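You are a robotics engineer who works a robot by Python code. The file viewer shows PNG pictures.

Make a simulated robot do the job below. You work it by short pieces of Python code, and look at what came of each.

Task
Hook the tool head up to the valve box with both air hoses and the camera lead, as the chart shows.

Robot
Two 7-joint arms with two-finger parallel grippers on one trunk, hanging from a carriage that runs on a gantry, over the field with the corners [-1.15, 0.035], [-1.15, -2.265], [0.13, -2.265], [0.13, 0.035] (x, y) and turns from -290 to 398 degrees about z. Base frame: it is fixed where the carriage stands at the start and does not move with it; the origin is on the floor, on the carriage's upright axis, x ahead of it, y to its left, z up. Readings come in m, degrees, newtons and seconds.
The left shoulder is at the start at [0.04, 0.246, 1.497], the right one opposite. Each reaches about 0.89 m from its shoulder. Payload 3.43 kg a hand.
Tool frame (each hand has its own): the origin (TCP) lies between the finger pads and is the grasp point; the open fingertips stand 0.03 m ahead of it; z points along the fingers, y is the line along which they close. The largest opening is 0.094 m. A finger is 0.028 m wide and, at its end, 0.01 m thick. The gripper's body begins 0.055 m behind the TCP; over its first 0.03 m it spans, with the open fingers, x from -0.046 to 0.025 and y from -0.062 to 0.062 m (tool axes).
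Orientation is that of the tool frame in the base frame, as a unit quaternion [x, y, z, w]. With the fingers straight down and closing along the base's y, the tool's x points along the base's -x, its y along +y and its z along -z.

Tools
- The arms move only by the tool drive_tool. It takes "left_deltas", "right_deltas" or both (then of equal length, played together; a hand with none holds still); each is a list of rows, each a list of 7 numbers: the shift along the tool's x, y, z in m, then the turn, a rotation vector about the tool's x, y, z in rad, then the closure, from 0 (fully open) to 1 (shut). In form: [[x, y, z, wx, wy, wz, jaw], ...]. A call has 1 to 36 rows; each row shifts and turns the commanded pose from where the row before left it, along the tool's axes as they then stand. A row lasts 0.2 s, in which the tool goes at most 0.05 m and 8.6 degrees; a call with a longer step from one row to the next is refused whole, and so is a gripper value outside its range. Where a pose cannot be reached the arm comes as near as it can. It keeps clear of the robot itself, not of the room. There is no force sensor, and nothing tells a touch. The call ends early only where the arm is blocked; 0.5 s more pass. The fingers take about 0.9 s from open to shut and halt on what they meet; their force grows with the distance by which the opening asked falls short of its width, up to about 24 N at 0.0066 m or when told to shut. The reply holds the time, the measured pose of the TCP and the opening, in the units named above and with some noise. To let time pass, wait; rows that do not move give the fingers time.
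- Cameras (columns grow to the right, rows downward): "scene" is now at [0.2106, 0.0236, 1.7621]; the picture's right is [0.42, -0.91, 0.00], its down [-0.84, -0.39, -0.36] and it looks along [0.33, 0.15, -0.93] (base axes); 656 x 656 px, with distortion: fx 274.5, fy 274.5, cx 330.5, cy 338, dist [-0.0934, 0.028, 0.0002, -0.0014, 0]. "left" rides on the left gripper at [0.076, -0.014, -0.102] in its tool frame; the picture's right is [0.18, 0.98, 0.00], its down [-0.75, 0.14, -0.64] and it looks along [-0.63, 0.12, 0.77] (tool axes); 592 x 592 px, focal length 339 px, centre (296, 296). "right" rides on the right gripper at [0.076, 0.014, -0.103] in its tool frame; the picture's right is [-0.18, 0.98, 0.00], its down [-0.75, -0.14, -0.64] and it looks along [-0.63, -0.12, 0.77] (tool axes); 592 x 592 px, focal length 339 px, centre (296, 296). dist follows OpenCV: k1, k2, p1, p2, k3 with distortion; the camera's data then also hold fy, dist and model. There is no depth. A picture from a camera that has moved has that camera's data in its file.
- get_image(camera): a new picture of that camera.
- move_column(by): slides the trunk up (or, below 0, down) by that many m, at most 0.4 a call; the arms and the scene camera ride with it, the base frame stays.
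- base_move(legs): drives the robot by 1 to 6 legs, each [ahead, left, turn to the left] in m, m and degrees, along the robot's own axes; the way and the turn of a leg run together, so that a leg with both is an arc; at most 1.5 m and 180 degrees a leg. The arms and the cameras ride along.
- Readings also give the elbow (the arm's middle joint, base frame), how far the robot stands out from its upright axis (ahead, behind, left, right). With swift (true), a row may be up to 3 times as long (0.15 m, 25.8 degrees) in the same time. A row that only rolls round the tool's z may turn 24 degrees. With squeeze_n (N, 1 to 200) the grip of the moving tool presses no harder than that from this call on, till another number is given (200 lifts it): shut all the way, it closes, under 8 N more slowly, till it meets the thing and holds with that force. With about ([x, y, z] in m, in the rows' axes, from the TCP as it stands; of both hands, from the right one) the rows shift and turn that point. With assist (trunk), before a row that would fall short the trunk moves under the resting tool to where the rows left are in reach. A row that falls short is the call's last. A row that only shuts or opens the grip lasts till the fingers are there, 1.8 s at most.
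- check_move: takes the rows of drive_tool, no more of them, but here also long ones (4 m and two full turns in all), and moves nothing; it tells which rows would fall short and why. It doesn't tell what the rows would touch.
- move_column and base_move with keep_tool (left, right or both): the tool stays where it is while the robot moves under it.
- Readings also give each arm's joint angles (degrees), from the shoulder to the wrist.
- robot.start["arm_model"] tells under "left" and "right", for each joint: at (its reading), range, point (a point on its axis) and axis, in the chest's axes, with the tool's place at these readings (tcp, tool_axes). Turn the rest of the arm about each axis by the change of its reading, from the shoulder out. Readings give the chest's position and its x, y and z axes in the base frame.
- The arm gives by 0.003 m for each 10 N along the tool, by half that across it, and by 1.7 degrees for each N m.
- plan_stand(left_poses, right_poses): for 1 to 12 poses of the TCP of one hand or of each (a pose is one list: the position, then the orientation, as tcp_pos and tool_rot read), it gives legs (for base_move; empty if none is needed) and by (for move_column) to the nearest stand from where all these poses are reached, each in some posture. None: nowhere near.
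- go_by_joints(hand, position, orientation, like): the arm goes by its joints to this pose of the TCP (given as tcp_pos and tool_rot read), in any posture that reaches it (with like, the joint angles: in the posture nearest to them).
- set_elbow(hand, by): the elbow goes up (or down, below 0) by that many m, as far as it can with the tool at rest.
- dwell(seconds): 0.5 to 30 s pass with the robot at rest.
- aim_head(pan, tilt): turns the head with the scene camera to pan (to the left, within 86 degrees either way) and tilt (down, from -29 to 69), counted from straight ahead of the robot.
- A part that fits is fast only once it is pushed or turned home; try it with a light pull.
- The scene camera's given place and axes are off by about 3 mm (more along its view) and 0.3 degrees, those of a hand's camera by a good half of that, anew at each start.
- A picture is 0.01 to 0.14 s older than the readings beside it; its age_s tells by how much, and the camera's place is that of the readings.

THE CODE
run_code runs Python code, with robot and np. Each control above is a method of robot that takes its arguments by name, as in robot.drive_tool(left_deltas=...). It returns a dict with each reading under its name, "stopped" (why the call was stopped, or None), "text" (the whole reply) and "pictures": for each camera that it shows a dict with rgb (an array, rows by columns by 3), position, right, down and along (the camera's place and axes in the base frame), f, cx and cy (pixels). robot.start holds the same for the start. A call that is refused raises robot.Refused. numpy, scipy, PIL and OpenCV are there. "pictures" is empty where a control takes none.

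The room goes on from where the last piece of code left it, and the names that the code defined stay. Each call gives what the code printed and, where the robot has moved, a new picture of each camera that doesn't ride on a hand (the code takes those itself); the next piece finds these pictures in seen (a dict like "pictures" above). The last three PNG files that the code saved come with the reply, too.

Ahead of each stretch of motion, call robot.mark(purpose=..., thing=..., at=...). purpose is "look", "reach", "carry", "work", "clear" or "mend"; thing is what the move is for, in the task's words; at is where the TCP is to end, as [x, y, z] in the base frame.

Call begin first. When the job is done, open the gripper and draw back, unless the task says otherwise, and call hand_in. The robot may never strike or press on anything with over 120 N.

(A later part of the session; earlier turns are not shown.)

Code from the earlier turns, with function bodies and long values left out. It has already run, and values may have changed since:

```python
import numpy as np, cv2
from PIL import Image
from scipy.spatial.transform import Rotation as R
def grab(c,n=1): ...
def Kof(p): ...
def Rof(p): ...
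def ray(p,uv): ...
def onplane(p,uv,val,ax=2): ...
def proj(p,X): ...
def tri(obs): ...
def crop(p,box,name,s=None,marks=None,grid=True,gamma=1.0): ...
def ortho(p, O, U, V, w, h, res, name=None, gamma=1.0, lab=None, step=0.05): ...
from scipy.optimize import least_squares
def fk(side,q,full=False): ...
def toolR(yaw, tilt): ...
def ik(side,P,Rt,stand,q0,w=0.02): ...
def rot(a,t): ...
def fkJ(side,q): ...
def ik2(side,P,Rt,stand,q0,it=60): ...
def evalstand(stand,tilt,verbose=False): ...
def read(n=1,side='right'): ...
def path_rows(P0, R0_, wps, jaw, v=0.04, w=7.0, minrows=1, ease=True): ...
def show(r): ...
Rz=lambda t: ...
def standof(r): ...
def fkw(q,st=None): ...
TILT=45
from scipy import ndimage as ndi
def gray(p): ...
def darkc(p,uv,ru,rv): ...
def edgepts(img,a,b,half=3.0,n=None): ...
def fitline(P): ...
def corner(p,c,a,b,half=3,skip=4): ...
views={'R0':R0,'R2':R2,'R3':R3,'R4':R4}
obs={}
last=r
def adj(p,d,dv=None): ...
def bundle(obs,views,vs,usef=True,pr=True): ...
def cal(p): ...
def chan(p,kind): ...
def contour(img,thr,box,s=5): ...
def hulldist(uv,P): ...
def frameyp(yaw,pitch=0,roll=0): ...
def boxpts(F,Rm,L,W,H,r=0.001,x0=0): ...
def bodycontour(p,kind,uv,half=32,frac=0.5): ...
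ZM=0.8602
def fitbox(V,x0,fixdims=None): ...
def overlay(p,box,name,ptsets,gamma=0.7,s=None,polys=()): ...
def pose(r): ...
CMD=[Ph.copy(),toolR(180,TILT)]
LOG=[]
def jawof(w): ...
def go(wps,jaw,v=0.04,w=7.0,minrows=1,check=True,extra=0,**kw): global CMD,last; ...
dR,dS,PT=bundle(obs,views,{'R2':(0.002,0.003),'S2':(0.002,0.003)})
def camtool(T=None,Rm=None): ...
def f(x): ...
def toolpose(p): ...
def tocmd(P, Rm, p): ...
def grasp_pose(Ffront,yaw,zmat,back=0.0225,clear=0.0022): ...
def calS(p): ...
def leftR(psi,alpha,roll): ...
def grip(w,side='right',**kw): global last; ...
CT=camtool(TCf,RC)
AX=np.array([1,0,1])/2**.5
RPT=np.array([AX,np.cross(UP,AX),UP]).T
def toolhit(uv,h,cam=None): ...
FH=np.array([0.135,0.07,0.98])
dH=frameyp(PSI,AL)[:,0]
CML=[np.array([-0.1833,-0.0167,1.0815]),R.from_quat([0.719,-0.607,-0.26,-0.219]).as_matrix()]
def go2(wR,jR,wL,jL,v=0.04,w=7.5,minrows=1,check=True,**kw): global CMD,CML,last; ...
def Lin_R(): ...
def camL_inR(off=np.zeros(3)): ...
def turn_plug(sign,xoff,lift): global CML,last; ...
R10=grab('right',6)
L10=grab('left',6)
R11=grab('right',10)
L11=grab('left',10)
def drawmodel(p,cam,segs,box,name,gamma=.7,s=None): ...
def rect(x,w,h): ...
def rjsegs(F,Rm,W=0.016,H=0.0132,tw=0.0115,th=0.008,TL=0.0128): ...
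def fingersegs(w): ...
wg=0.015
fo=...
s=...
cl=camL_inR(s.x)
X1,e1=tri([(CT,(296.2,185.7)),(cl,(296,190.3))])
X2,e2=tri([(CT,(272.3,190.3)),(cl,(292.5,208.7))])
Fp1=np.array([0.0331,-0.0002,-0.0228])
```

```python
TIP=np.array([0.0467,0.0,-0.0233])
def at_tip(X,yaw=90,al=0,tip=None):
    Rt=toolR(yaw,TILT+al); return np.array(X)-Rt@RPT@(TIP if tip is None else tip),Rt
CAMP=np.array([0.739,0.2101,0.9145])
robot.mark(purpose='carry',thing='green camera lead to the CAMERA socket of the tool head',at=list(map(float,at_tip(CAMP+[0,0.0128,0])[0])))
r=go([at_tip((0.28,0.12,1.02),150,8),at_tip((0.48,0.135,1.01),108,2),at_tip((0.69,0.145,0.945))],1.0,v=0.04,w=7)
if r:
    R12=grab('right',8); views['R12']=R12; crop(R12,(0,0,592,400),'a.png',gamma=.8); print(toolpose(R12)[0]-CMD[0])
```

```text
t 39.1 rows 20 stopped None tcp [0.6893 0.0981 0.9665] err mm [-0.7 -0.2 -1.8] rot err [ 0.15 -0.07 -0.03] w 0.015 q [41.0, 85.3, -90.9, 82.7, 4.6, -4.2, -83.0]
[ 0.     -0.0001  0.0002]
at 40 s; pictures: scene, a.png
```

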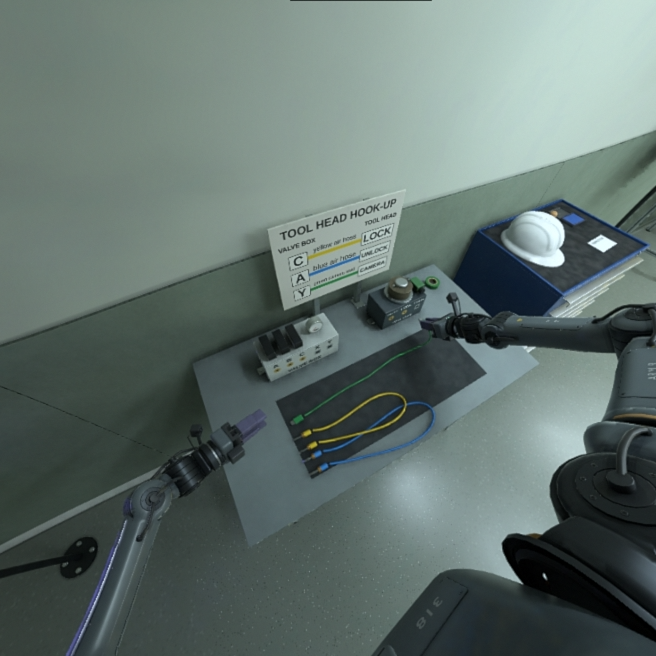

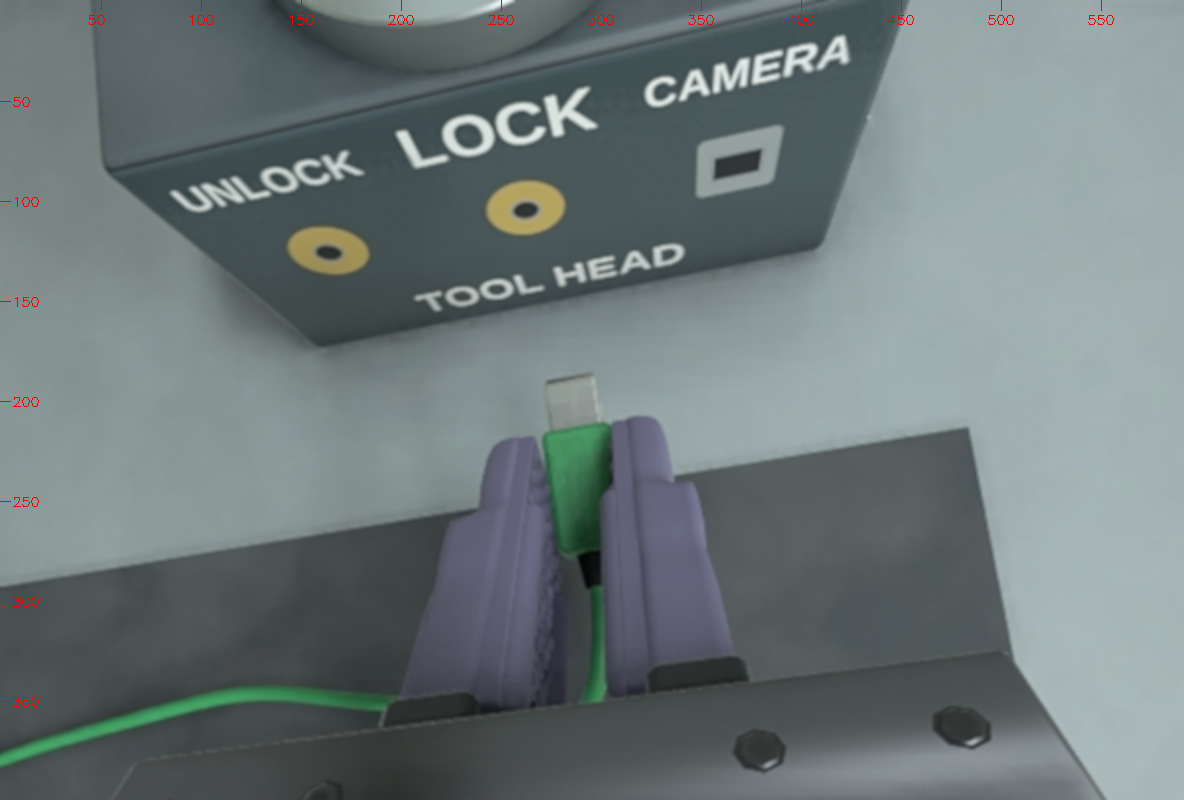

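```python
def blobc(p,uv,half,kind,Y=0.2101,dbg=False):
    # centre of a ring / frame outline, taken in the plane of the face
    q=cal(p); X=onplane(q,uv,Y,1); res=0.0001
    a=ortho(q,(X[0]-half,Y,X[2]+half),(1,0,0),(0,0,-1),2*half,2*half,res).astype(float); g=a.mean(2); n=g.shape[0]
    c=np.array([half/res,half/res]); out=None
    for it in range(3):
        if kind=='hole':
            P=[]
            for t in np.linspace(0,2*np.pi,48,endpoint=False):
                rr=np.arange(15,52,0.5); v=ndi.map_coordinates(g,[c[1]+rr*np.sin(t),c[0]+rr*np.cos(t)],order=1); d=np.clip(np.gradient(v),0,None); w=np.clip(d-.5*d.max(),0,None); r0=w@rr/w.sum(); P.append((c[0]+r0*np.cos(t),c[1]+r0*np.sin(t)))
            P=np.array(P); A_=np.c_[2*P,np.ones(len(P))]; s_=np.linalg.lstsq(A_,(P**2).sum(1),rcond=None)[0]; c=s_[:2]; out=2*np.sqrt(s_[2]+c@c)*res
        else:
            def e(dirv,lo,hi,span):
                rr=np.arange(lo,hi,.5); tv=np.array([-dirv[1],dirv[0]]); v=0
                for t in np.linspace(-span,span,9):
                    P=c+rr[:,None]*dirv+t*tv; v=v+ndi.map_coordinates(g,[P[:,1],P[:,0]],order=1)
                d=np.clip(np.gradient(v),0,None); w=np.clip(d-.5*d.max(),0,None); return w@rr/w.sum()
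            r_,l_,d_,u_=e(np.array([1.,0]),35,90,25),e(np.array([-1.,0]),35,90,25),e(np.array([0,1.]),20,75,40),e(np.array([0,-1.]),20,75,40)
            c=c+[(r_-l_)/2,(d_-u_)/2]; out=((r_+l_)*res,(d_+u_)*res)
    Xc=np.array([X[0]-half+c[0]*res,Y,X[2]+half-c[1]*res])
    if dbg: print(kind,Xc,np.round(out,4))
    return proj(q,Xc)[0]
obs['UN']={'R12':blobc(R12,(164,126),0.016,'hole',dbg=True)}; obs['LO']={'R12':blobc(R12,(262.5,104.5),0.016,'hole',dbg=True)}; obs['CA']={'R12':blobc(R12,(368,82),0.016,'sock',dbg=True)}
obs['m3']['R12']=corner(R12,(484,214),(380,230),(500,305))
def pnp_line(p,uvs,xs):
    # ports on a level line along the face; unknown: place of the first, and the yaw of the face
    q=cal(p); X0_=onplane(q,uvs[0],0.2101,1)
    def pts(x): return x[:3]+np.outer(xs,[np.cos(x[3]),np.sin(x[3]),0])
    s=least_squares(lambda x:(proj(q,pts(x))-np.array(uvs)).ravel(),[*X0_,0],x_scale=.001)
    print('pnp',s.x[:3],'face yaw',np.degrees(s.x[3]).round(2),'res',s.fun.round(2)); return s.x
x=pnp_line(R12,[obs[k]['R12'] for k in ['CA','LO','UN']],[0,-0.06,-0.12])
print(onplane(cal(R12),obs['m3']['R12'],ZM),PT['m3'])
_=ortho(cal(R12),(0.58,0.2101,0.965),(1,0,0),(0,0,-1),0.2,0.115,0.000166,'a.png',gamma=.8,step=0.01)
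```

```text
hole [0.6204 0.2101 0.9139] 0.0068
hole [0.6805 0.2101 0.9139] 0.0067
sock [0.7407 0.2101 0.9139] [0.0125 0.0083]
pnp [0.7406 0.2098 0.9144] face yaw -0.0 res [-0.01  0.    0.02 -0.   -0.01  0.  ]
[0.8109 0.1401 0.8602] [0.8098 0.1417 0.8602]
at 40 s; pictures: a.png
```

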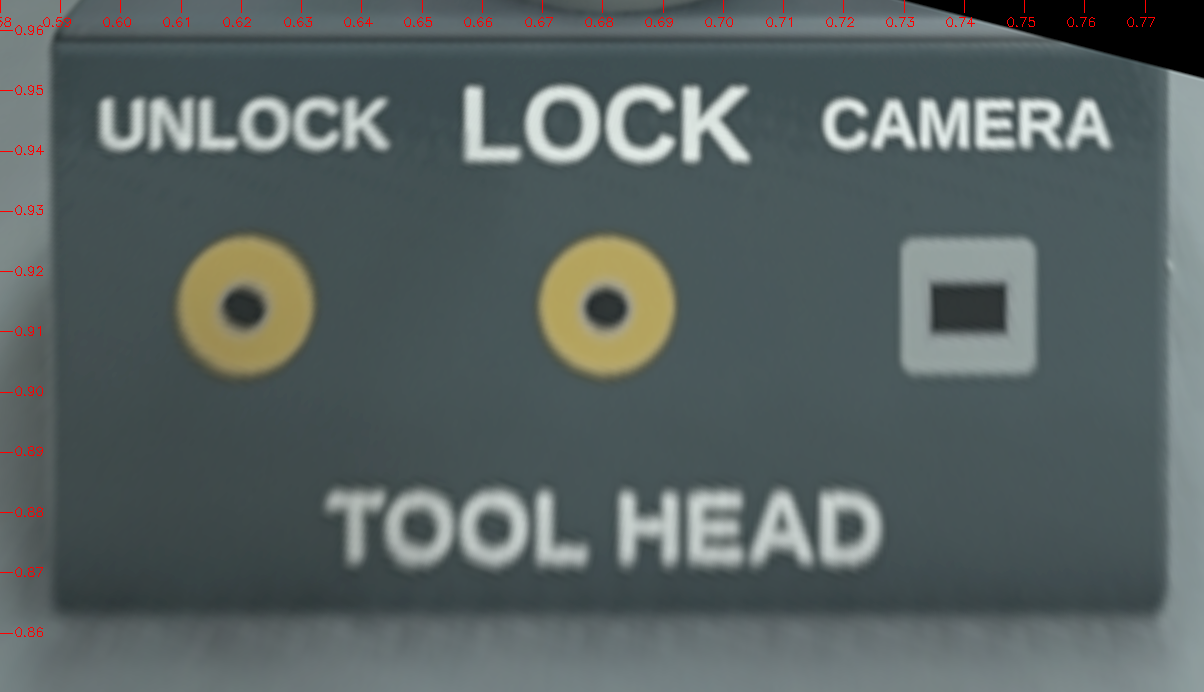

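```python
CAMP=np.array([0.7406,0.2099,0.9144])
r=go([at_tip((0.728,0.175,0.921)),at_tip(CAMP+[0,-0.010,0])],1.0,v=0.022)
def lineup(p,ports,tip=None,nom=None):
    # ports: list of (offset along x from the target, kind); returns target minus tip, in base axes
    q=cal(p); uvs=[blobc(p,proj(q,nom+[dx,0,0])[0],0.016,k) for dx,k in ports]
    x=pnp_line(p,uvs,[dx for dx,k in ports]); Pn,Rn=toolpose(p); T=Pn+Rn@RPT@(TIP if tip is None else tip); ax=Rn@AX
    print('tip',T,'target-tip mm',((x[:3]-T)*1000).round(2),'plug yaw',np.degrees(np.arctan2(ax[1],ax[0])-x[3]).round(2),'pitch',np.degrees(np.arcsin(ax[2])).round(2),'roll',np.degrees(np.arcsin(Rn[2,1])).round(2))
    return x[:3]-T
R13=grab('right',8); views['R13']=R13; crop(R13,(0,0,592,400),'a.png',gamma=.8)
e=lineup(R13,[(0,'sock'),(-0.06,'hole'),(-0.12,'hole')],nom=CAMP)
drawmodel(R13,CT,rjsegs(RPT@(TIP-[0.0131,0,0]),RPT),(235,130,345,260),'b.png')
```

```text
t 41.2 rows 6 stopped None tcp [0.7402 0.1527 0.937 ] err mm [-0.4 -0.5 -0.7] rot err [ 0.15 -0.07 -0.03] w 0.015 q [44.7, 72.1, -93.9, 56.3, 3.6, 8.9, -81.1]
pnp [0.7411 0.2098 0.9156] face yaw 0.02 res [-0.05  0.01  0.1  -0.01 -0.06  0.  ]
tip [0.7409 0.1995 0.9162] target-tip mm [ 0.2  10.33 -0.61] plug yaw 89.94 pitch 0.06 roll 0.21
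at 41 s; pictures: scene, a.png, b.png
```

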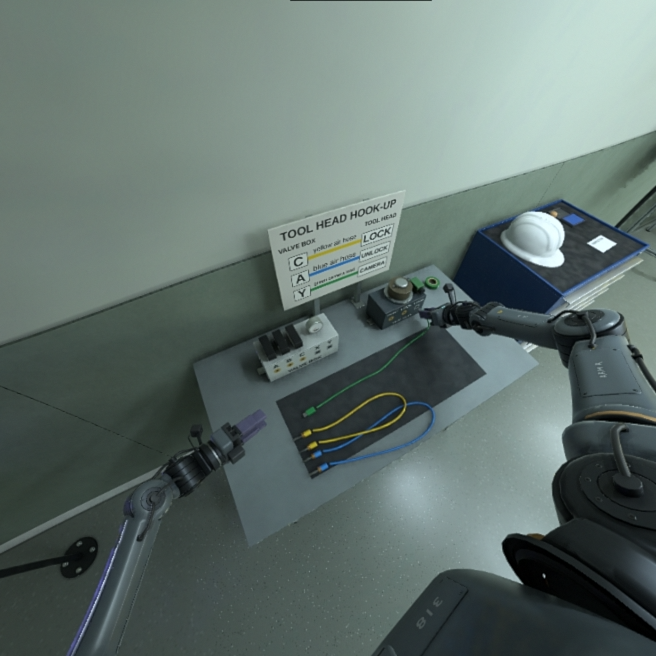

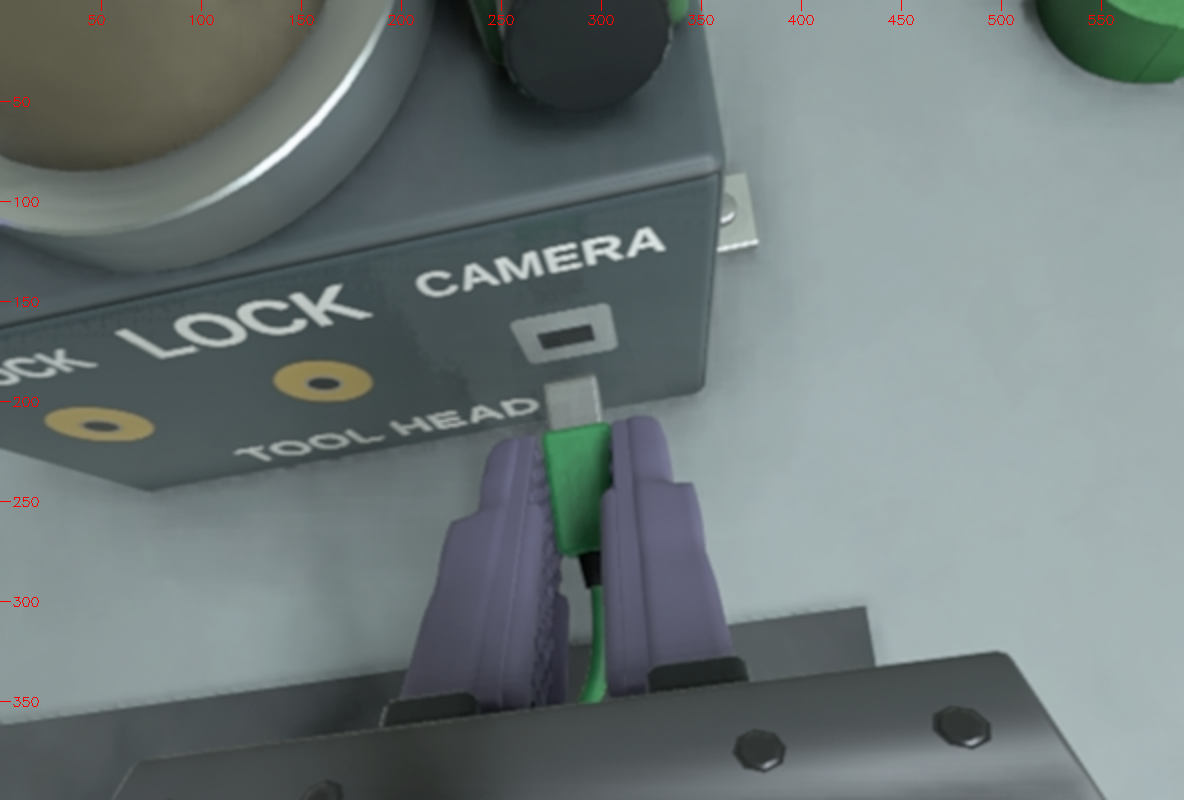

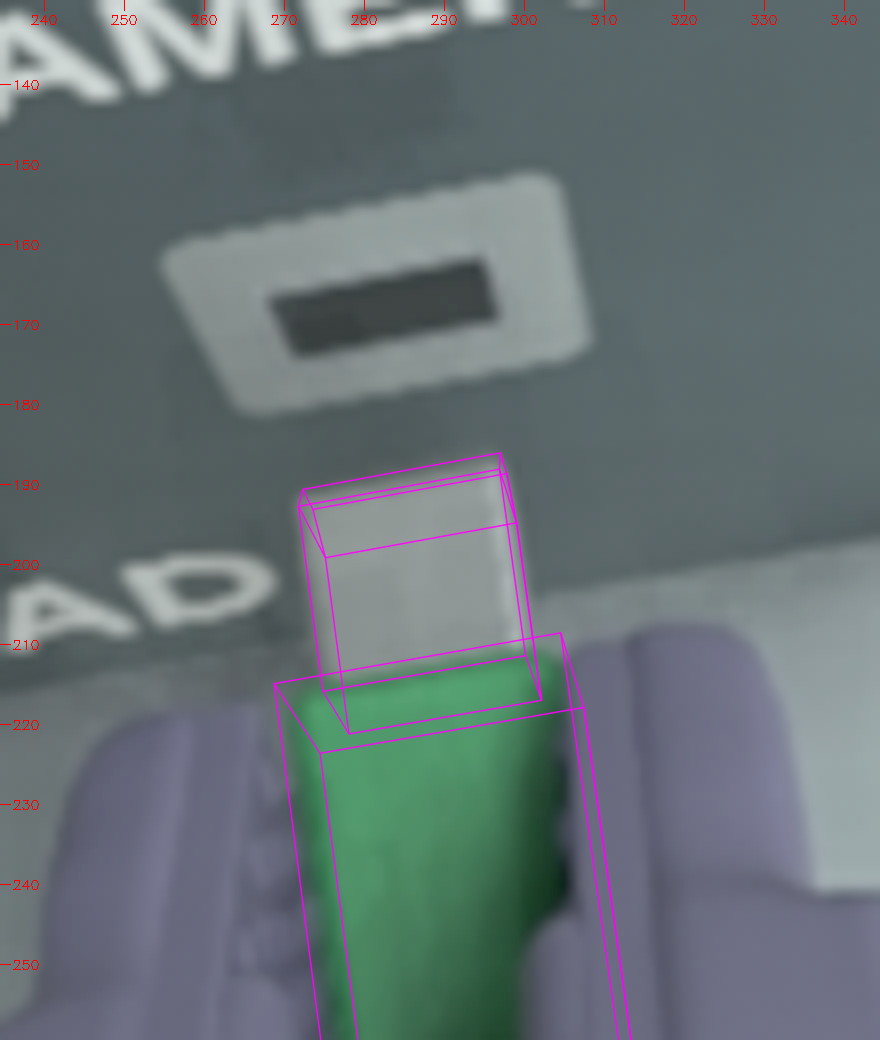

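```python
robot.mark(purpose='work',thing='green camera lead into the CAMERA socket',at=list(map(float,CMD[0]+[e[0],e[1]+0.014,e[2]])))
P0=CMD[0].copy()
r=go([(P0+[e[0],0.005,e[2]],CMD[1]),(P0+[e[0],e[1]+0.005,e[2]],CMD[1])],1.0,v=0.005)
R14=grab('right',6)
e2=lineup(R14,[(-0.06,'hole'),(-0.12,'hole')],nom=CAMP)+[0.06,0,0]; print(e2*1000)
drawmodel(R14,CT,rjsegs(RPT@(TIP-[0.0131,0,0]),RPT)[:2],(235,150,345,290),'b.png')
```

```text
t 42.6 rows 5 stopped None tcp [0.7399 0.1676 0.9388] err mm [-0.9 -0.9  1.7] rot err [ 0.15 -0.14  0.12] w 0.015 q [45.6, 69.8, -93.5, 52.5, 2.4, 10.5, -81.5]
pnp [0.7416 0.2097 0.9139] face yaw -0.06 res [-0.  0. -0. -0.]
tip [0.742  0.2132 0.9146] target-tip mm [-0.36 -3.52 -0.69] plug yaw 90.17 pitch 0.16 roll 0.11
[59.6442 -3.5178 -0.6945]
at 43 s; pictures: scene, b.png
```

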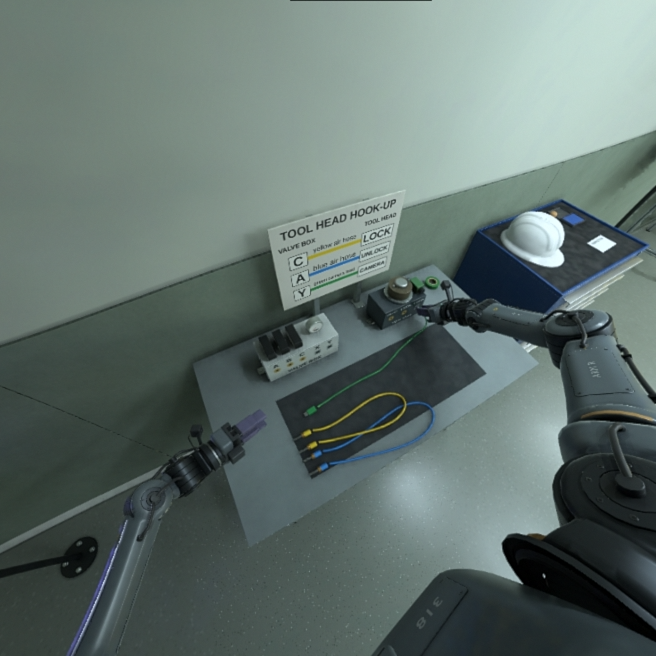

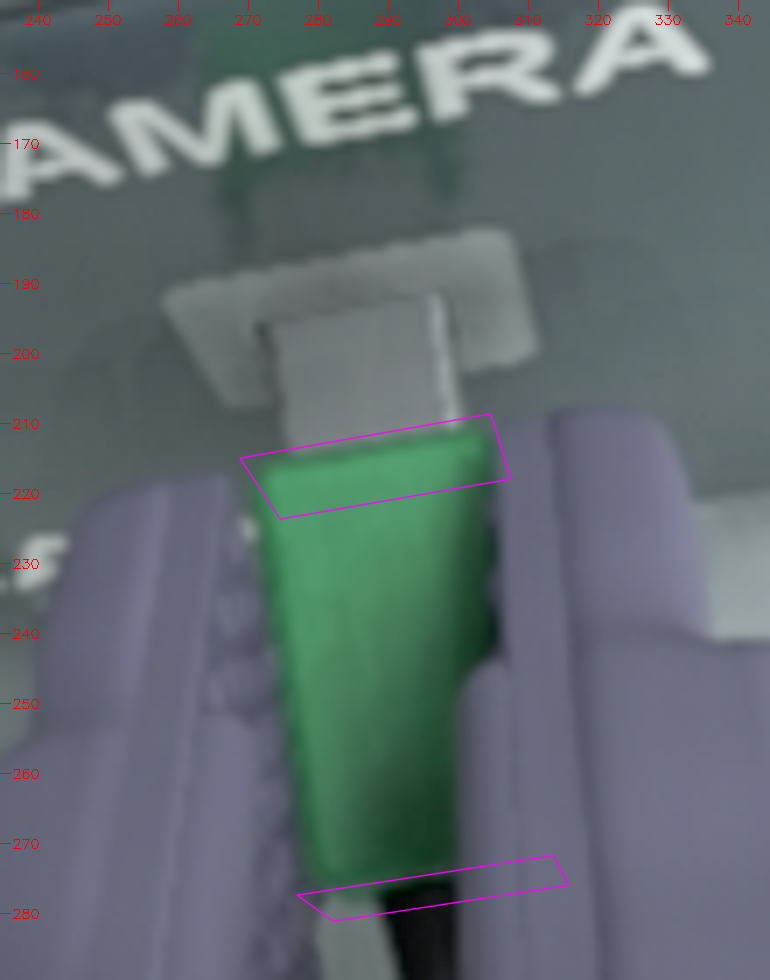

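```python
r=go([(CMD[0]+[-0.0002,0.0115,-0.0003],CMD[1])],1.0,v=0.004,extra=1)
R15=grab('right',6)
e2=lineup(R15,[(-0.06,'hole'),(-0.12,'hole')],nom=CAMP); print('cmd y',CMD[0][1]+TIP[0])
drawmodel(R15,CT,rjsegs(RPT@(TIP-[0.0131,0,0]),RPT)[:2],(235,150,345,290),'b.png')
```

```text
t 43.8 rows 6 stopped None tcp [0.7408 0.1732 0.9375] err mm [ 0.2 -6.8  0.7] rot err [-0.03 -0.02  0.26] w 0.015 q [46.3, 68.6, -93.4, 50.4, 1.4, 11.8, -81.8]
pnp [0.741  0.2101 0.9147] face yaw -0.02 res [ 0. -0.  0. -0.]
tip [0.7415 0.2188 0.9154] target-tip mm [-0.49 -8.77 -0.64] plug yaw 90.34 pitch -0.01 roll 0.01
cmd y 0.2267326729911691
at 44 s; pictures: scene, b.png
```

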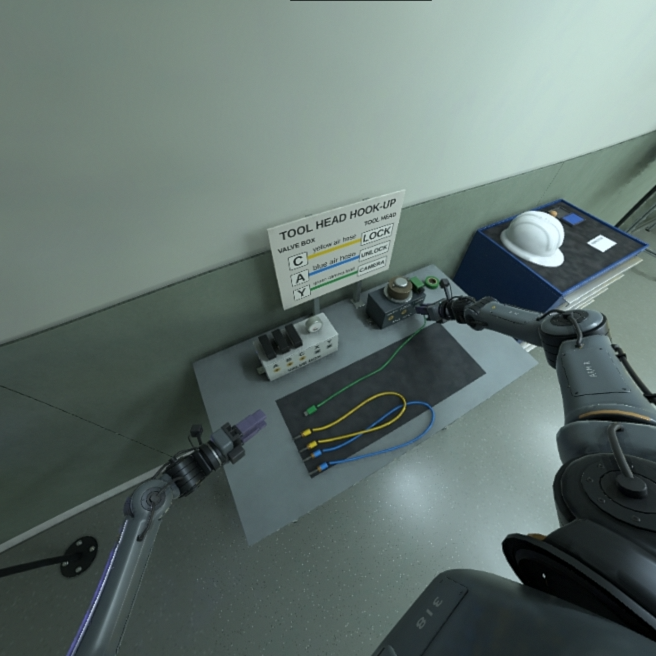

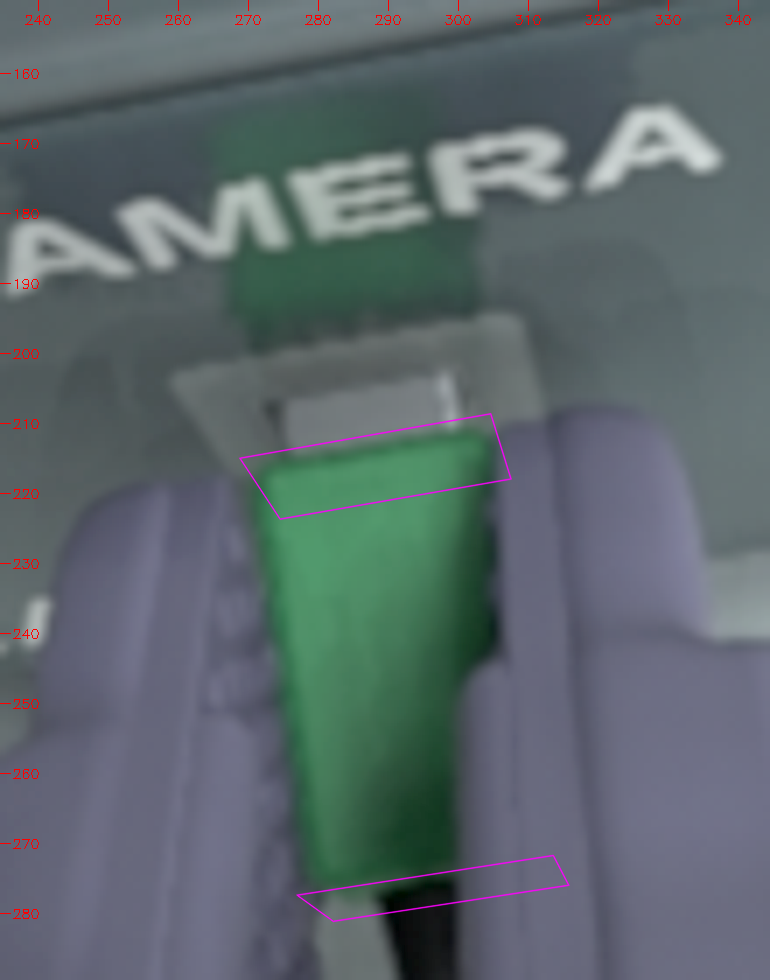

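```python
for C,r in LOG[-4:]: print(r['clock'],r['chest position'],r['chest axes'][0],r['chest axes'][2],r['robot x, y, heading'],r['left_tcp_pos'],(np.array(r['right_tcp_pos'])-C[0])*1000, r['right_tool_rot'])
print(last['text'])
```

```text
39.1 [0.1224, -0.4517, 1.4169] [-0.166, 0.9861, 0.0] [0.0, 0.0, 1.0] [0.1206, -0.4524, 99.6] [0.0579, 0.0461, 1.0024] [-0.7 -0.2 -1.8] [0.653, 0.653, 0.272, -0.271]
41.2 [0.1206, -0.4506, 1.4196] [-0.166, 0.9861, 0.0] [0.0, 0.0, 1.0] [0.1206, -0.4524, 99.6] [0.0579, 0.0461, 1.0024] [-0.4 -0.5 -0.7] [0.653, 0.653, 0.272, -0.271]
42.6 [0.1205, -0.4509, 1.4196] [-0.1659, 0.9861, -0.0003] [0.0001, 0.0003, 1.0] [0.1206, -0.4524, 99.6] [0.0578, 0.0461, 1.0022] [-0.9029 -0.9327  1.7096] [0.652, 0.654, 0.272, -0.271]
43.8 [0.1216, -0.453, 1.4186] [-0.1659, 0.9861, -0.0014] [0.0001, 0.0014, 1.0] [0.1206, -0.4525, 99.5] [0.0582, 0.0454, 1.0025] [ 0.1971 -6.8327  0.7096] [0.652, 0.655, 0.27, -0.271]
clock: 43.8
left_tcp_pos: [0.0582, 0.0454, 1.0025]
left_tool_rot: [0.465, 0.641, 0.495, 0.358]
left_gripper_width: 0.0298
left_joint angles: [31.0, 25.9, -51.5, 76.9, -41.1, 18.9, -66.7]
left_elbow: [-0.2843, -0.2969, 1.1583]
right_tcp_pos: [0.7408, 0.1732, 0.9375]
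right_tool_rot: [0.652, 0.655, 0.27, -0.271]
right_gripper_width: 0.015
right_joint angles: [46.3, 68.6, -93.4, 50.4, 1.4, 11.8, -81.8]
right_elbow: [0.6416, -0.2113, 1.3121]
right joints allow a turn about the tool's z of: [360.0, -120.0]
trunk travel left (down, up): [-0.57, 0.211]
robot x, y, heading: [0.1206, -0.4525, 99.5]
stands out: [0.586, 0.094, 0.458, 0.758]
chest position: [0.1216, -0.453, 1.4186]
chest axes: [[-0.1659, 0.9861, -0.0014], [-0.9861, -0.1659, 0.0003], [0.0001, 0.0014, 1.0]]
head pan, tilt: [-38.0, 55.9]
at 44 s; pictures: none, as the robot has not moved
```

```python
r=go([(CMD[0]+[-0.0002,0.003,-0.0003],CMD[1])],1.0,v=0.002,extra=1)
R16=grab('right',6)
e2=lineup(R16,[(-0.06,'hole'),(-0.12,'hole')],nom=CAMP); print('cmd y',CMD[0][1]+TIP[0],r['chest axes'][2])
drawmodel(R16,CT,rjsegs(RPT@(TIP-[0.0131,0,0]),RPT)[:2],(235,150,345,290),'b.png')
```

```text
t 44.5 rows 3 stopped None tcp [0.7396 0.1762 0.9379] err mm [-0.8 -6.8  1.4] rot err [-0.21  0.01  0.18] w 0.015 q [46.8, 67.8, -93.4, 49.1, 0.8, 12.2, -81.9]
pnp [0.7404 0.2097 0.9145] face yaw -0.02 res [ 0. -0. -0.  0.]
tip [0.7408 0.2226 0.915 ] target-tip mm [ -0.39 -12.95  -0.46] plug yaw 90.27 pitch -0.25 roll 0.04
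cmd y 0.2297326729911691 [0.0001, 0.0016, 1.0]
at 45 s; pictures: scene, b.png
```

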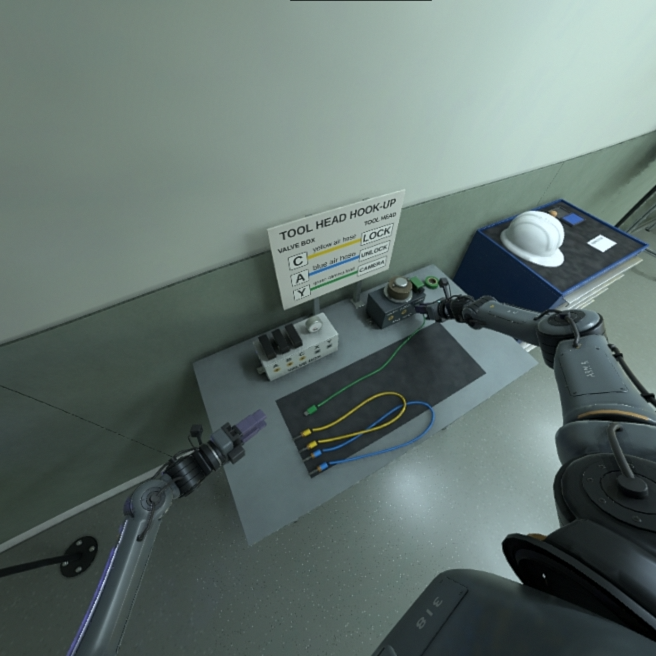

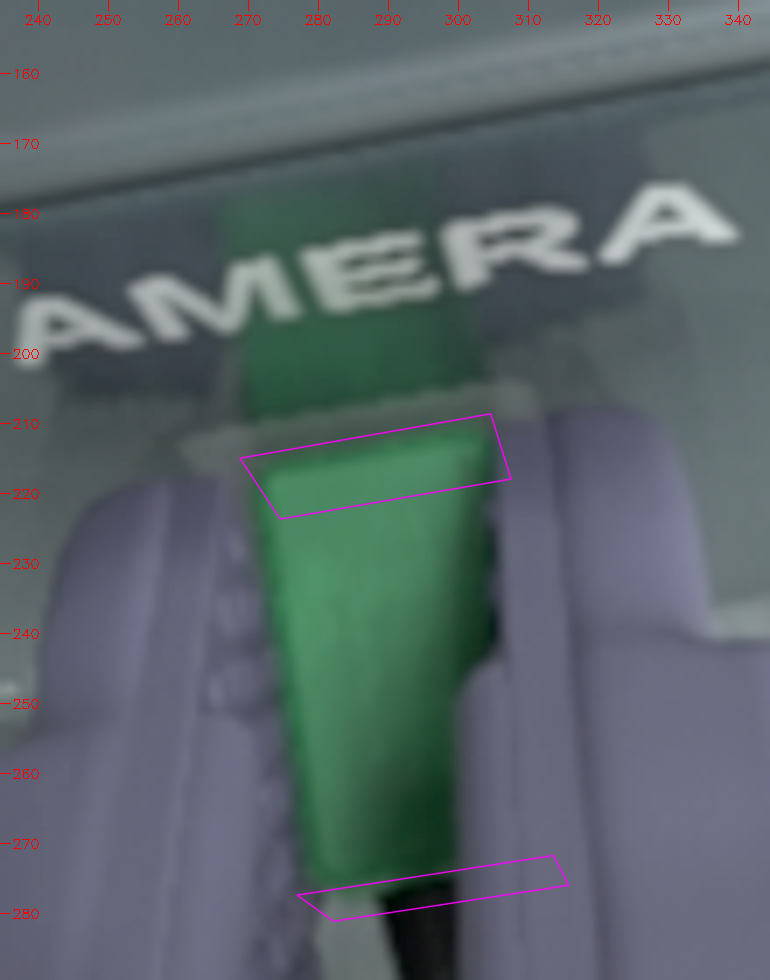

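```python
r=go([(CMD[0]+[0,0.0015,0],CMD[1])],1.0,v=0.002,extra=1)
R17=grab('right',6)
e2=lineup(R17,[(-0.06,'hole'),(-0.12,'hole')],nom=CAMP); print('cmd y',CMD[0][1]+TIP[0],r['chest axes'][2])
drawmodel(R17,CT,rjsegs(RPT@(TIP-[0.0131,0,0]),RPT)[:2],(235,150,345,290),'a.png')
```

```text
t 45.0 rows 2 stopped None tcp [0.7396 0.1762 0.9379] err mm [-0.8 -8.3  1.4] rot err [-0.21  0.1   0.39] w 0.015 q [46.9, 67.7, -93.4, 49.1, 0.7, 12.2, -81.9]
pnp [0.7404 0.2097 0.9144] face yaw -0.0 res [ 0.  0.  0. -0.]
tip [0.7408 0.2226 0.9149] target-tip mm [ -0.4  -12.93  -0.47] plug yaw 90.24 pitch -0.32 roll 0.05
cmd y 0.2312326729911691 [0.0, 0.0018, 1.0]
at 45 s; pictures: scene, a.png
```

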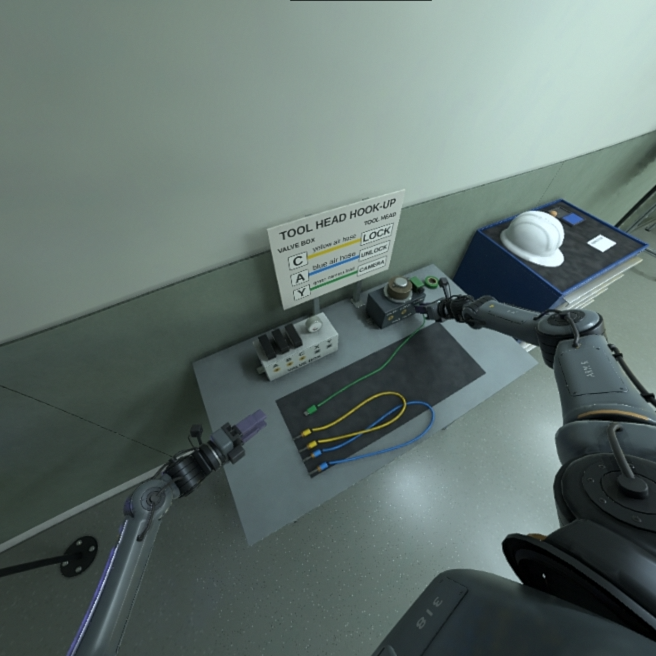

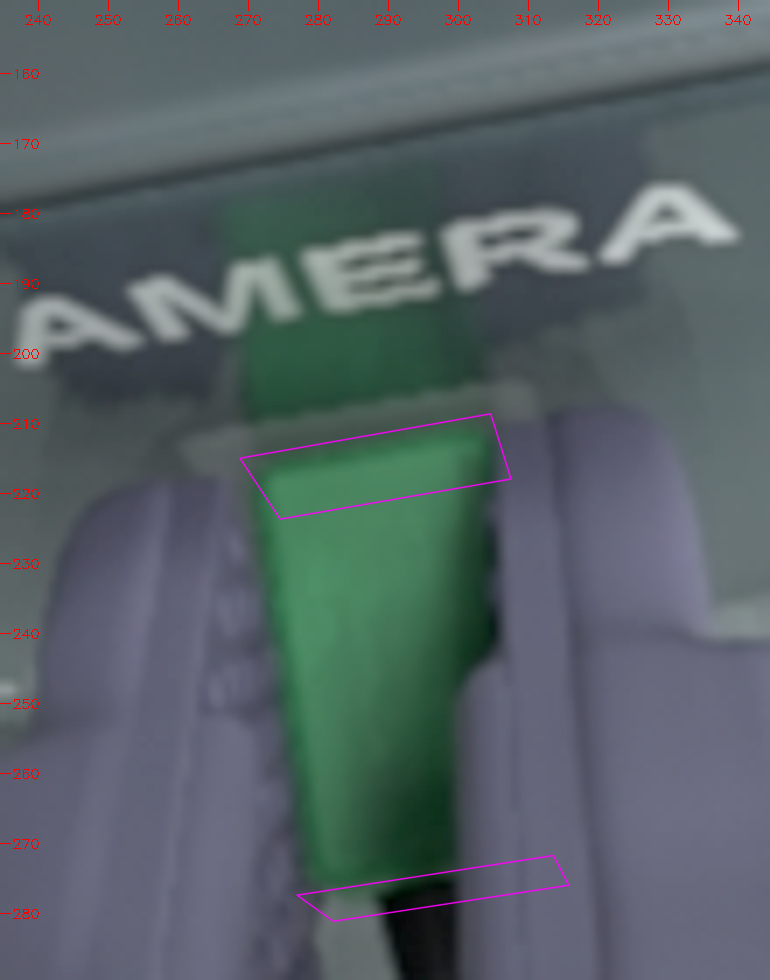

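```python
r=go([(CMD[0]+[0,-0.0106,0],CMD[1])],1.0,v=0.005,extra=1)
R18=grab('right',6)
e2=lineup(R18,[(-0.06,'hole'),(-0.12,'hole')],nom=CAMP); print('cmd y',CMD[0][1]+TIP[0],r['chest axes'][2])
drawmodel(R18,CT,rjsegs(RPT@(TIP-[0.0131,0,0]),RPT)[:2],(235,150,345,290),'a.png')
S=grab('scene',10); _=ortho(calS(S),(0.05,0.25,0.868),(1,0,0),(0,-1,0),0.78,0.46,0.0006,'b.png',gamma=.7)
```

```text
t 46.1 rows 5 stopped None tcp [0.7391 0.176  0.9377] err mm [-1.3  2.1  1.2] rot err [ 0.15 -0.37 -0.16] w 0.015 q [46.1, 68.4, -93.2, 50.5, 1.4, 10.8, -81.7]
pnp [0.7408 0.2102 0.9151] face yaw -0.01 res [-0.  0. -0.  0.]
tip [0.7411 0.2231 0.9154] target-tip mm [ -0.3  -12.92  -0.35] plug yaw 89.84 pitch 0.19 roll 0.27
cmd y 0.2206326729911691 [-0.0001, -0.0006, 1.0]
at 46 s; pictures: scene, a.png, b.png
```

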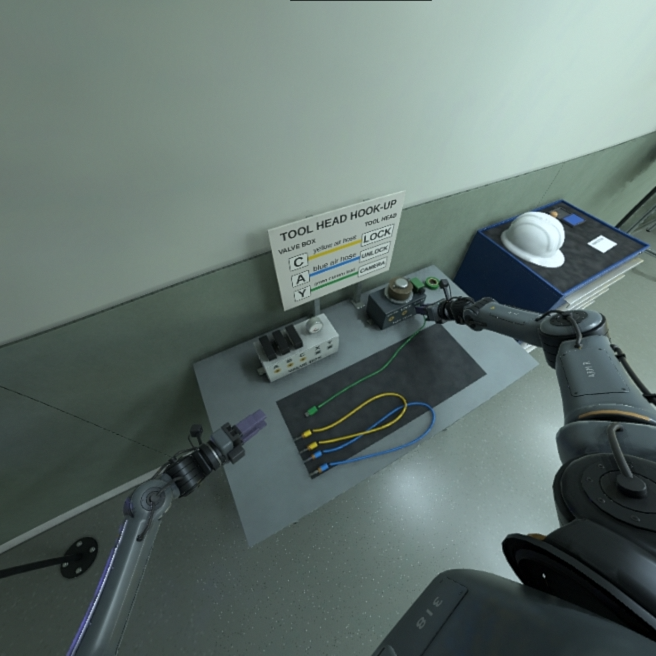

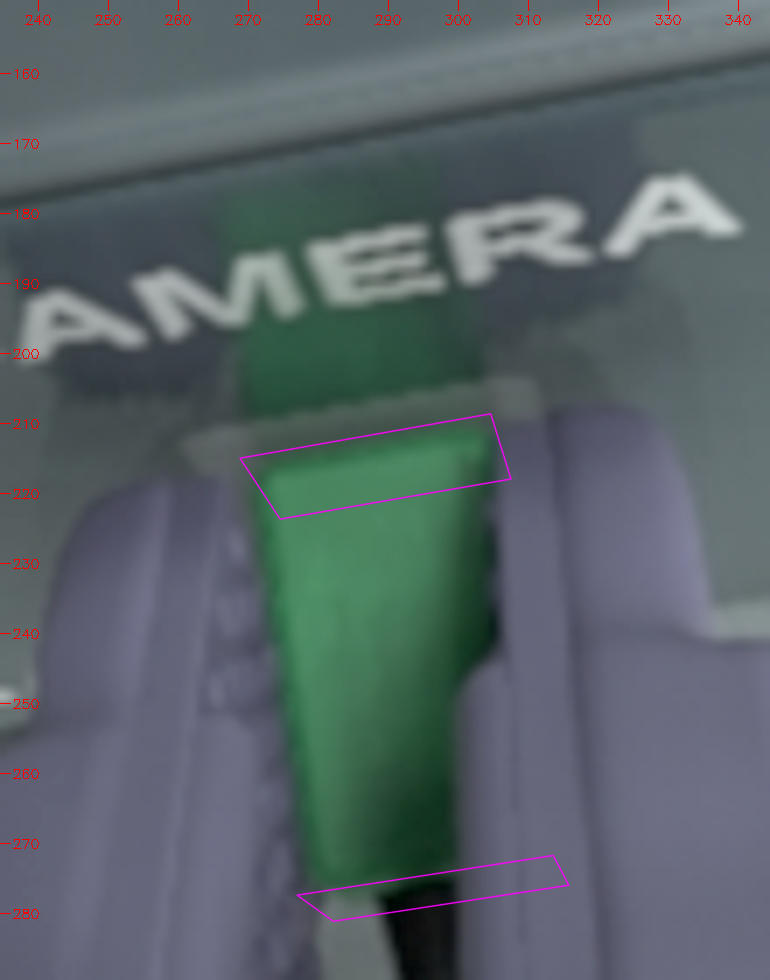

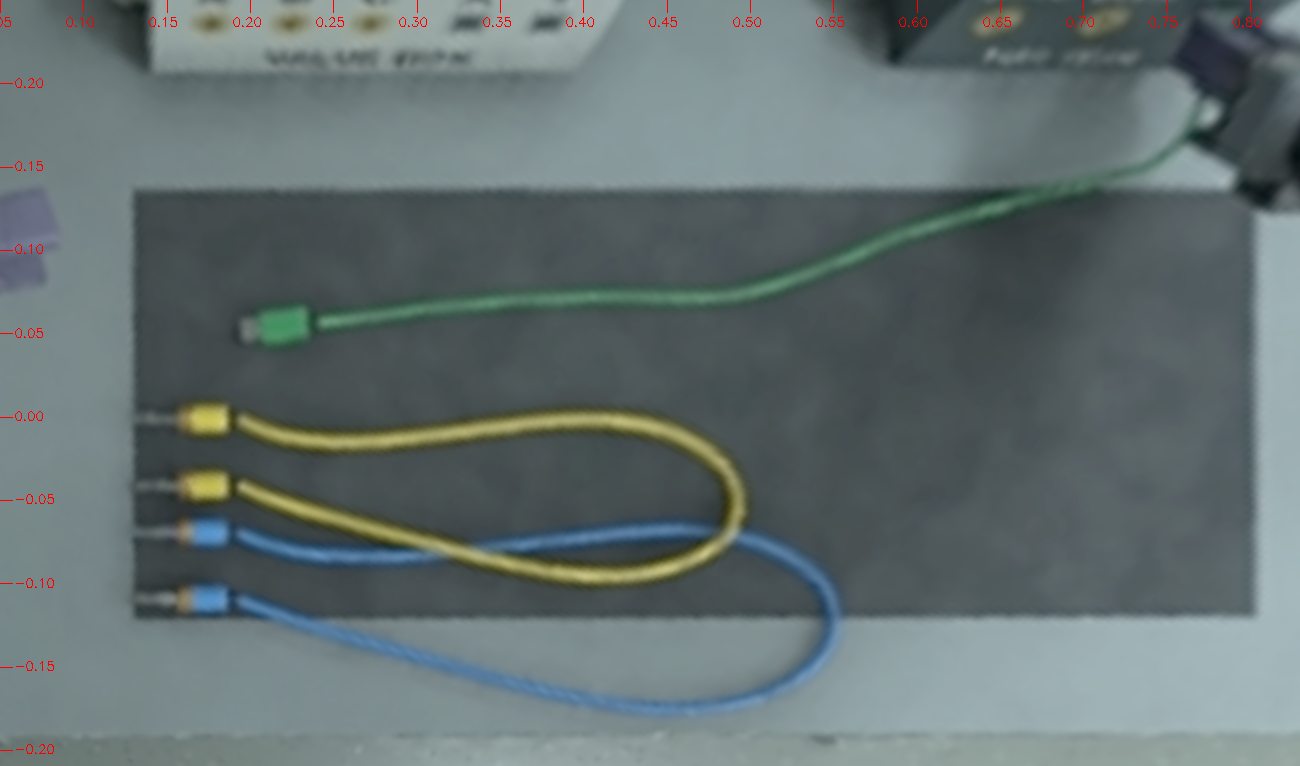

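```python
def release(w=0.032,relax=0.0024):
    global last,CMD
    d=CMD[1].T@np.array([0,relax,0]); j=jawof(w)
    last=robot.drive_tool(right_deltas=[[*map(float,d),0,0,0,j],[0,0,0,0,0,0,j],[0,0,0,0,0,0,j]]); CMD=[CMD[0]+[0,relax,0],CMD[1]]
    print('released',last['right_gripper_width'],last['stopped'])
robot.mark(purpose='clear',thing='green plug in the CAMERA socket',at=list(map(float,CMD[0]+[0,-0.04,0.045])))
release()
Rr=grab('right',3); crop(Rr,(200,130,380,310),'a.png',gamma=.7)
Pg,Rg=grasp_pose((0.206,0.053),186,ZM)
robot.mark(purpose='reach',thing='green camera lead, plug for the valve box',at=list(map(float,Pg)))
r=go([(CMD[0]+[0,-0.03,0.04],CMD[1]),(np.array([0.55,0.09,1.01]),toolR(118,TILT)),(np.array([0.34,0.065,0.98]),toolR(170,TILT)),(Pg+[0.008,0,0.04],Rg)],jawof(0.032))
if r:
    R19=grab('right',8); crop(R19,(0,0,592,400),'b.png',gamma=.8); print(toolpose(R19)[0]-CMD[0])
    _=ortho(cal(R19),(0.18,0.08,0.874),(1,0,0),(0,-1,0),0.08,0.05,0.00008,'c.png',gamma=.6,step=0.005)
```

```text
released 0.0321 None
t 51.1 rows 19 stopped None tcp [0.2477 0.0567 0.9349] err mm [0.1 0.2 1.4] rot err [-0.07 -0.04  0.11] w 0.0321 q [61.1, 50.7, -98.7, 81.7, -32.0, 25.0, -145.5]
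[-0.0004  0.0009  0.0021]
at 51 s; pictures: scene, a.png, b.png, c.png
```

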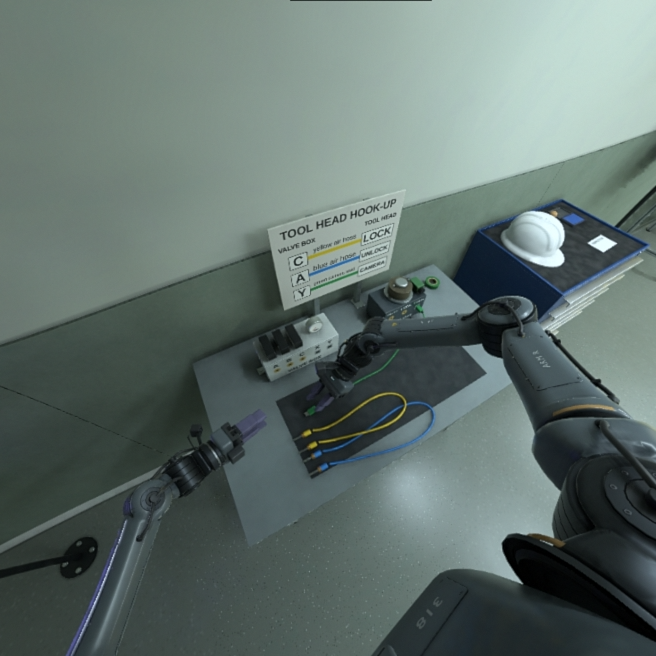

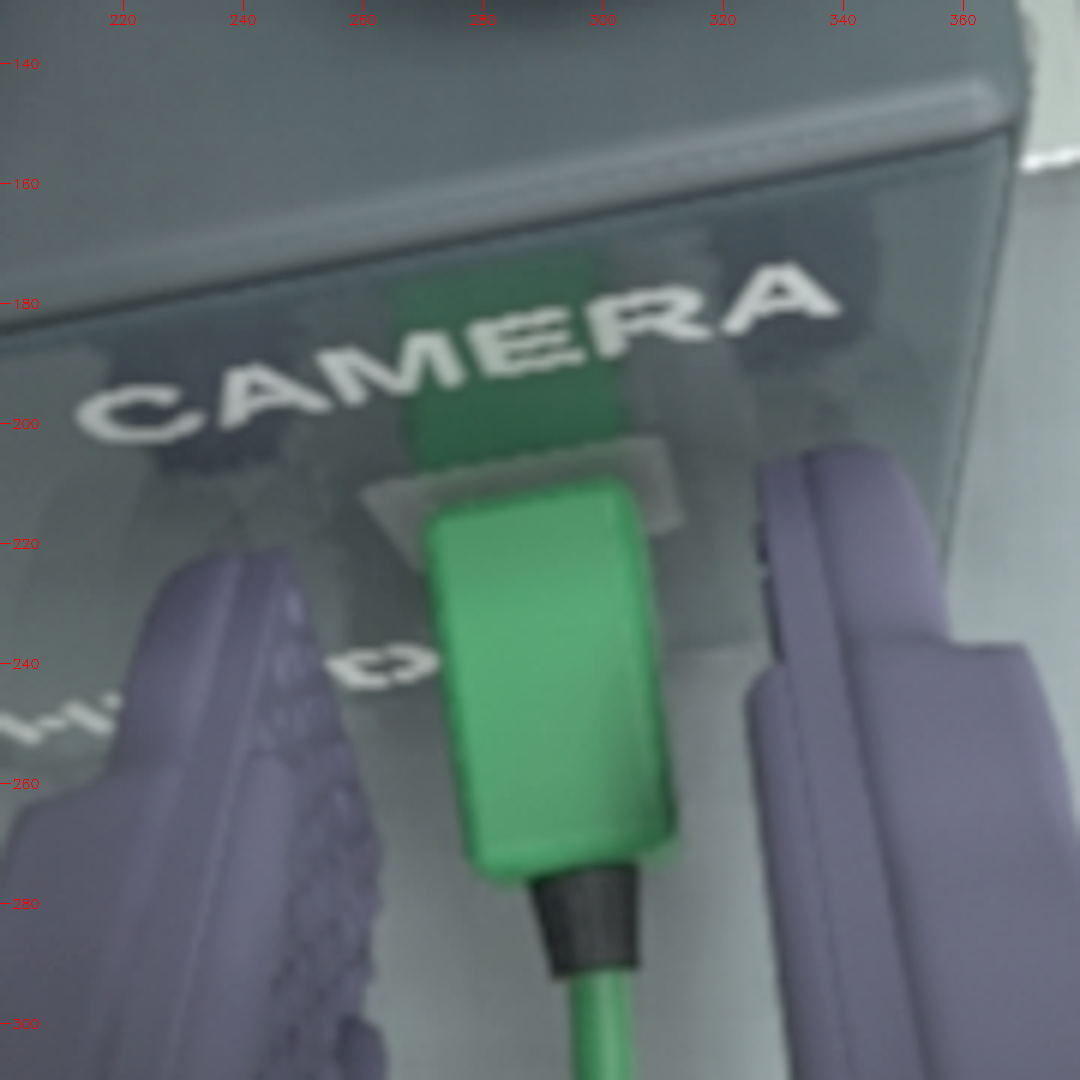

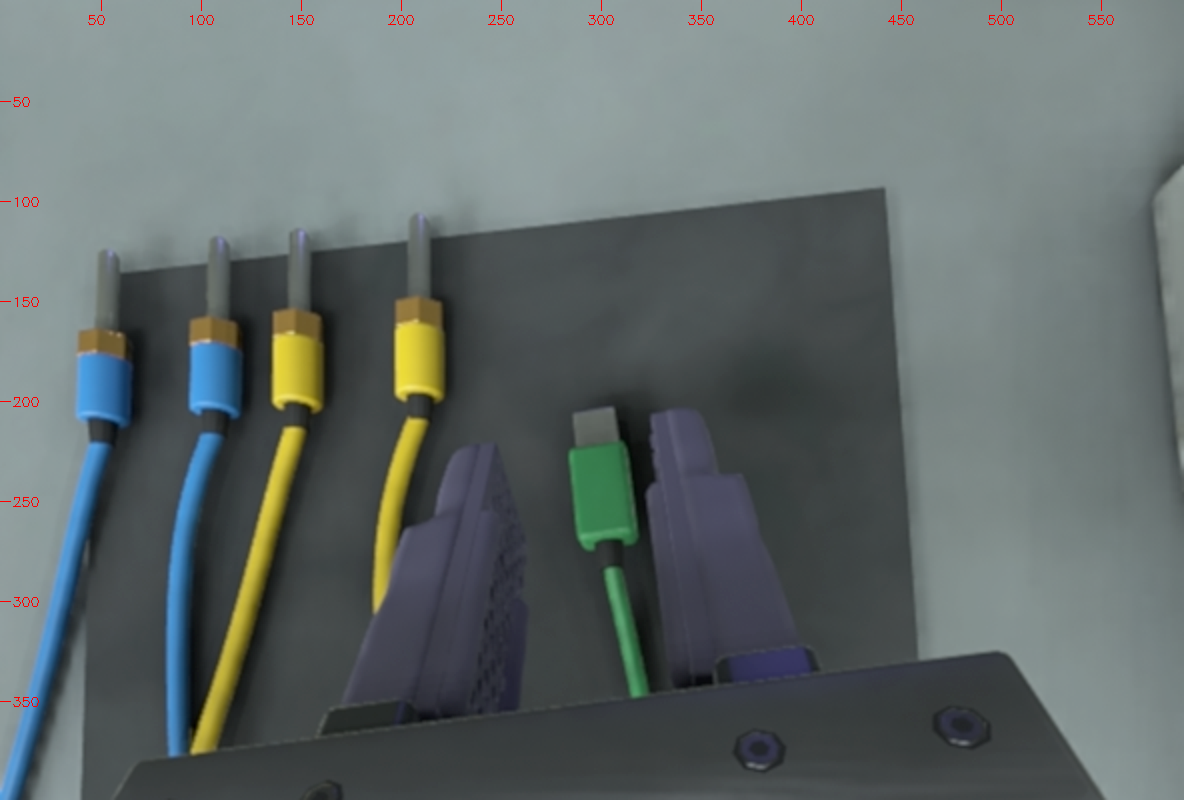

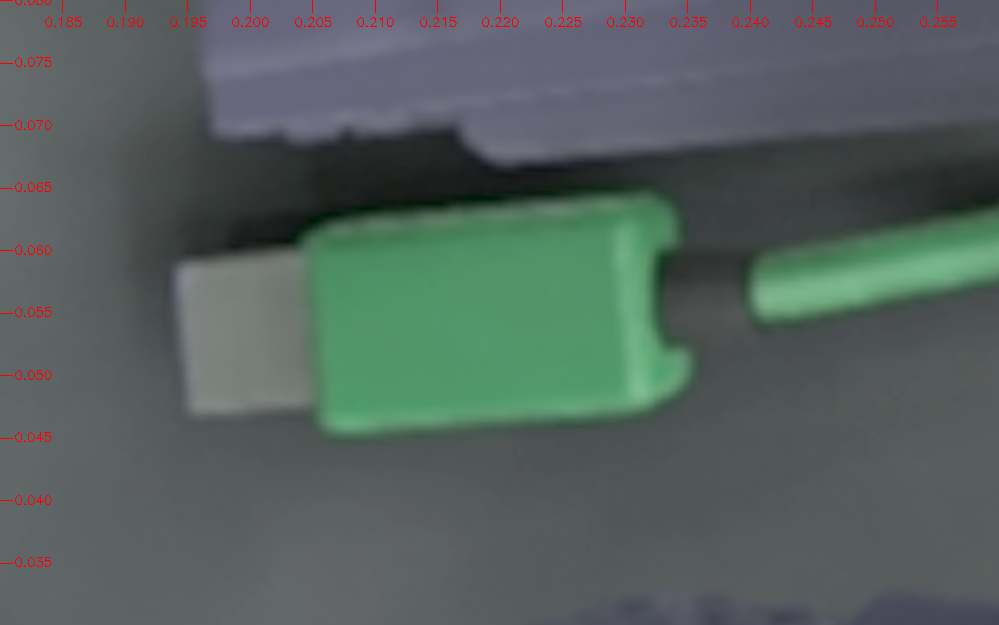

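```python
def tocmd2(P,Rm,p):
    Pn,Rn=toolpose(p); Pn=Pn.copy(); Pn[2]=(Pn[2]+last['right_tcp_pos'][2]+CMD[0][2]+0.0012)/3
    return (np.array(P)+(CMD[0]-Pn), CMD[1]@Rn.T@Rm)
Pg,Rg=grasp_pose((0.2047,0.0538),184.3,ZM,back=0.0222,clear=0.0008)
r=go([tocmd2(Pg,Rg,R19)],jawof(0.032),v=0.016,minrows=4)
R20=grab('right',6); print(toolpose(R20)[0]-Pg); crop(R20,(200,130,380,310),'a.png',gamma=.6)
```

```text
t 52.3 rows 5 stopped None tcp [0.2388 0.0554 0.8927] err mm [ 0.3 -0.   2.1] rot err [ 0.08  0.08 -0.01] w 0.0322 q [56.8, 46.5, -98.8, 75.7, -27.8, 24.7, -146.0]
[-0.0005  0.001   0.0018]
at 52 s; pictures: scene, a.png
```

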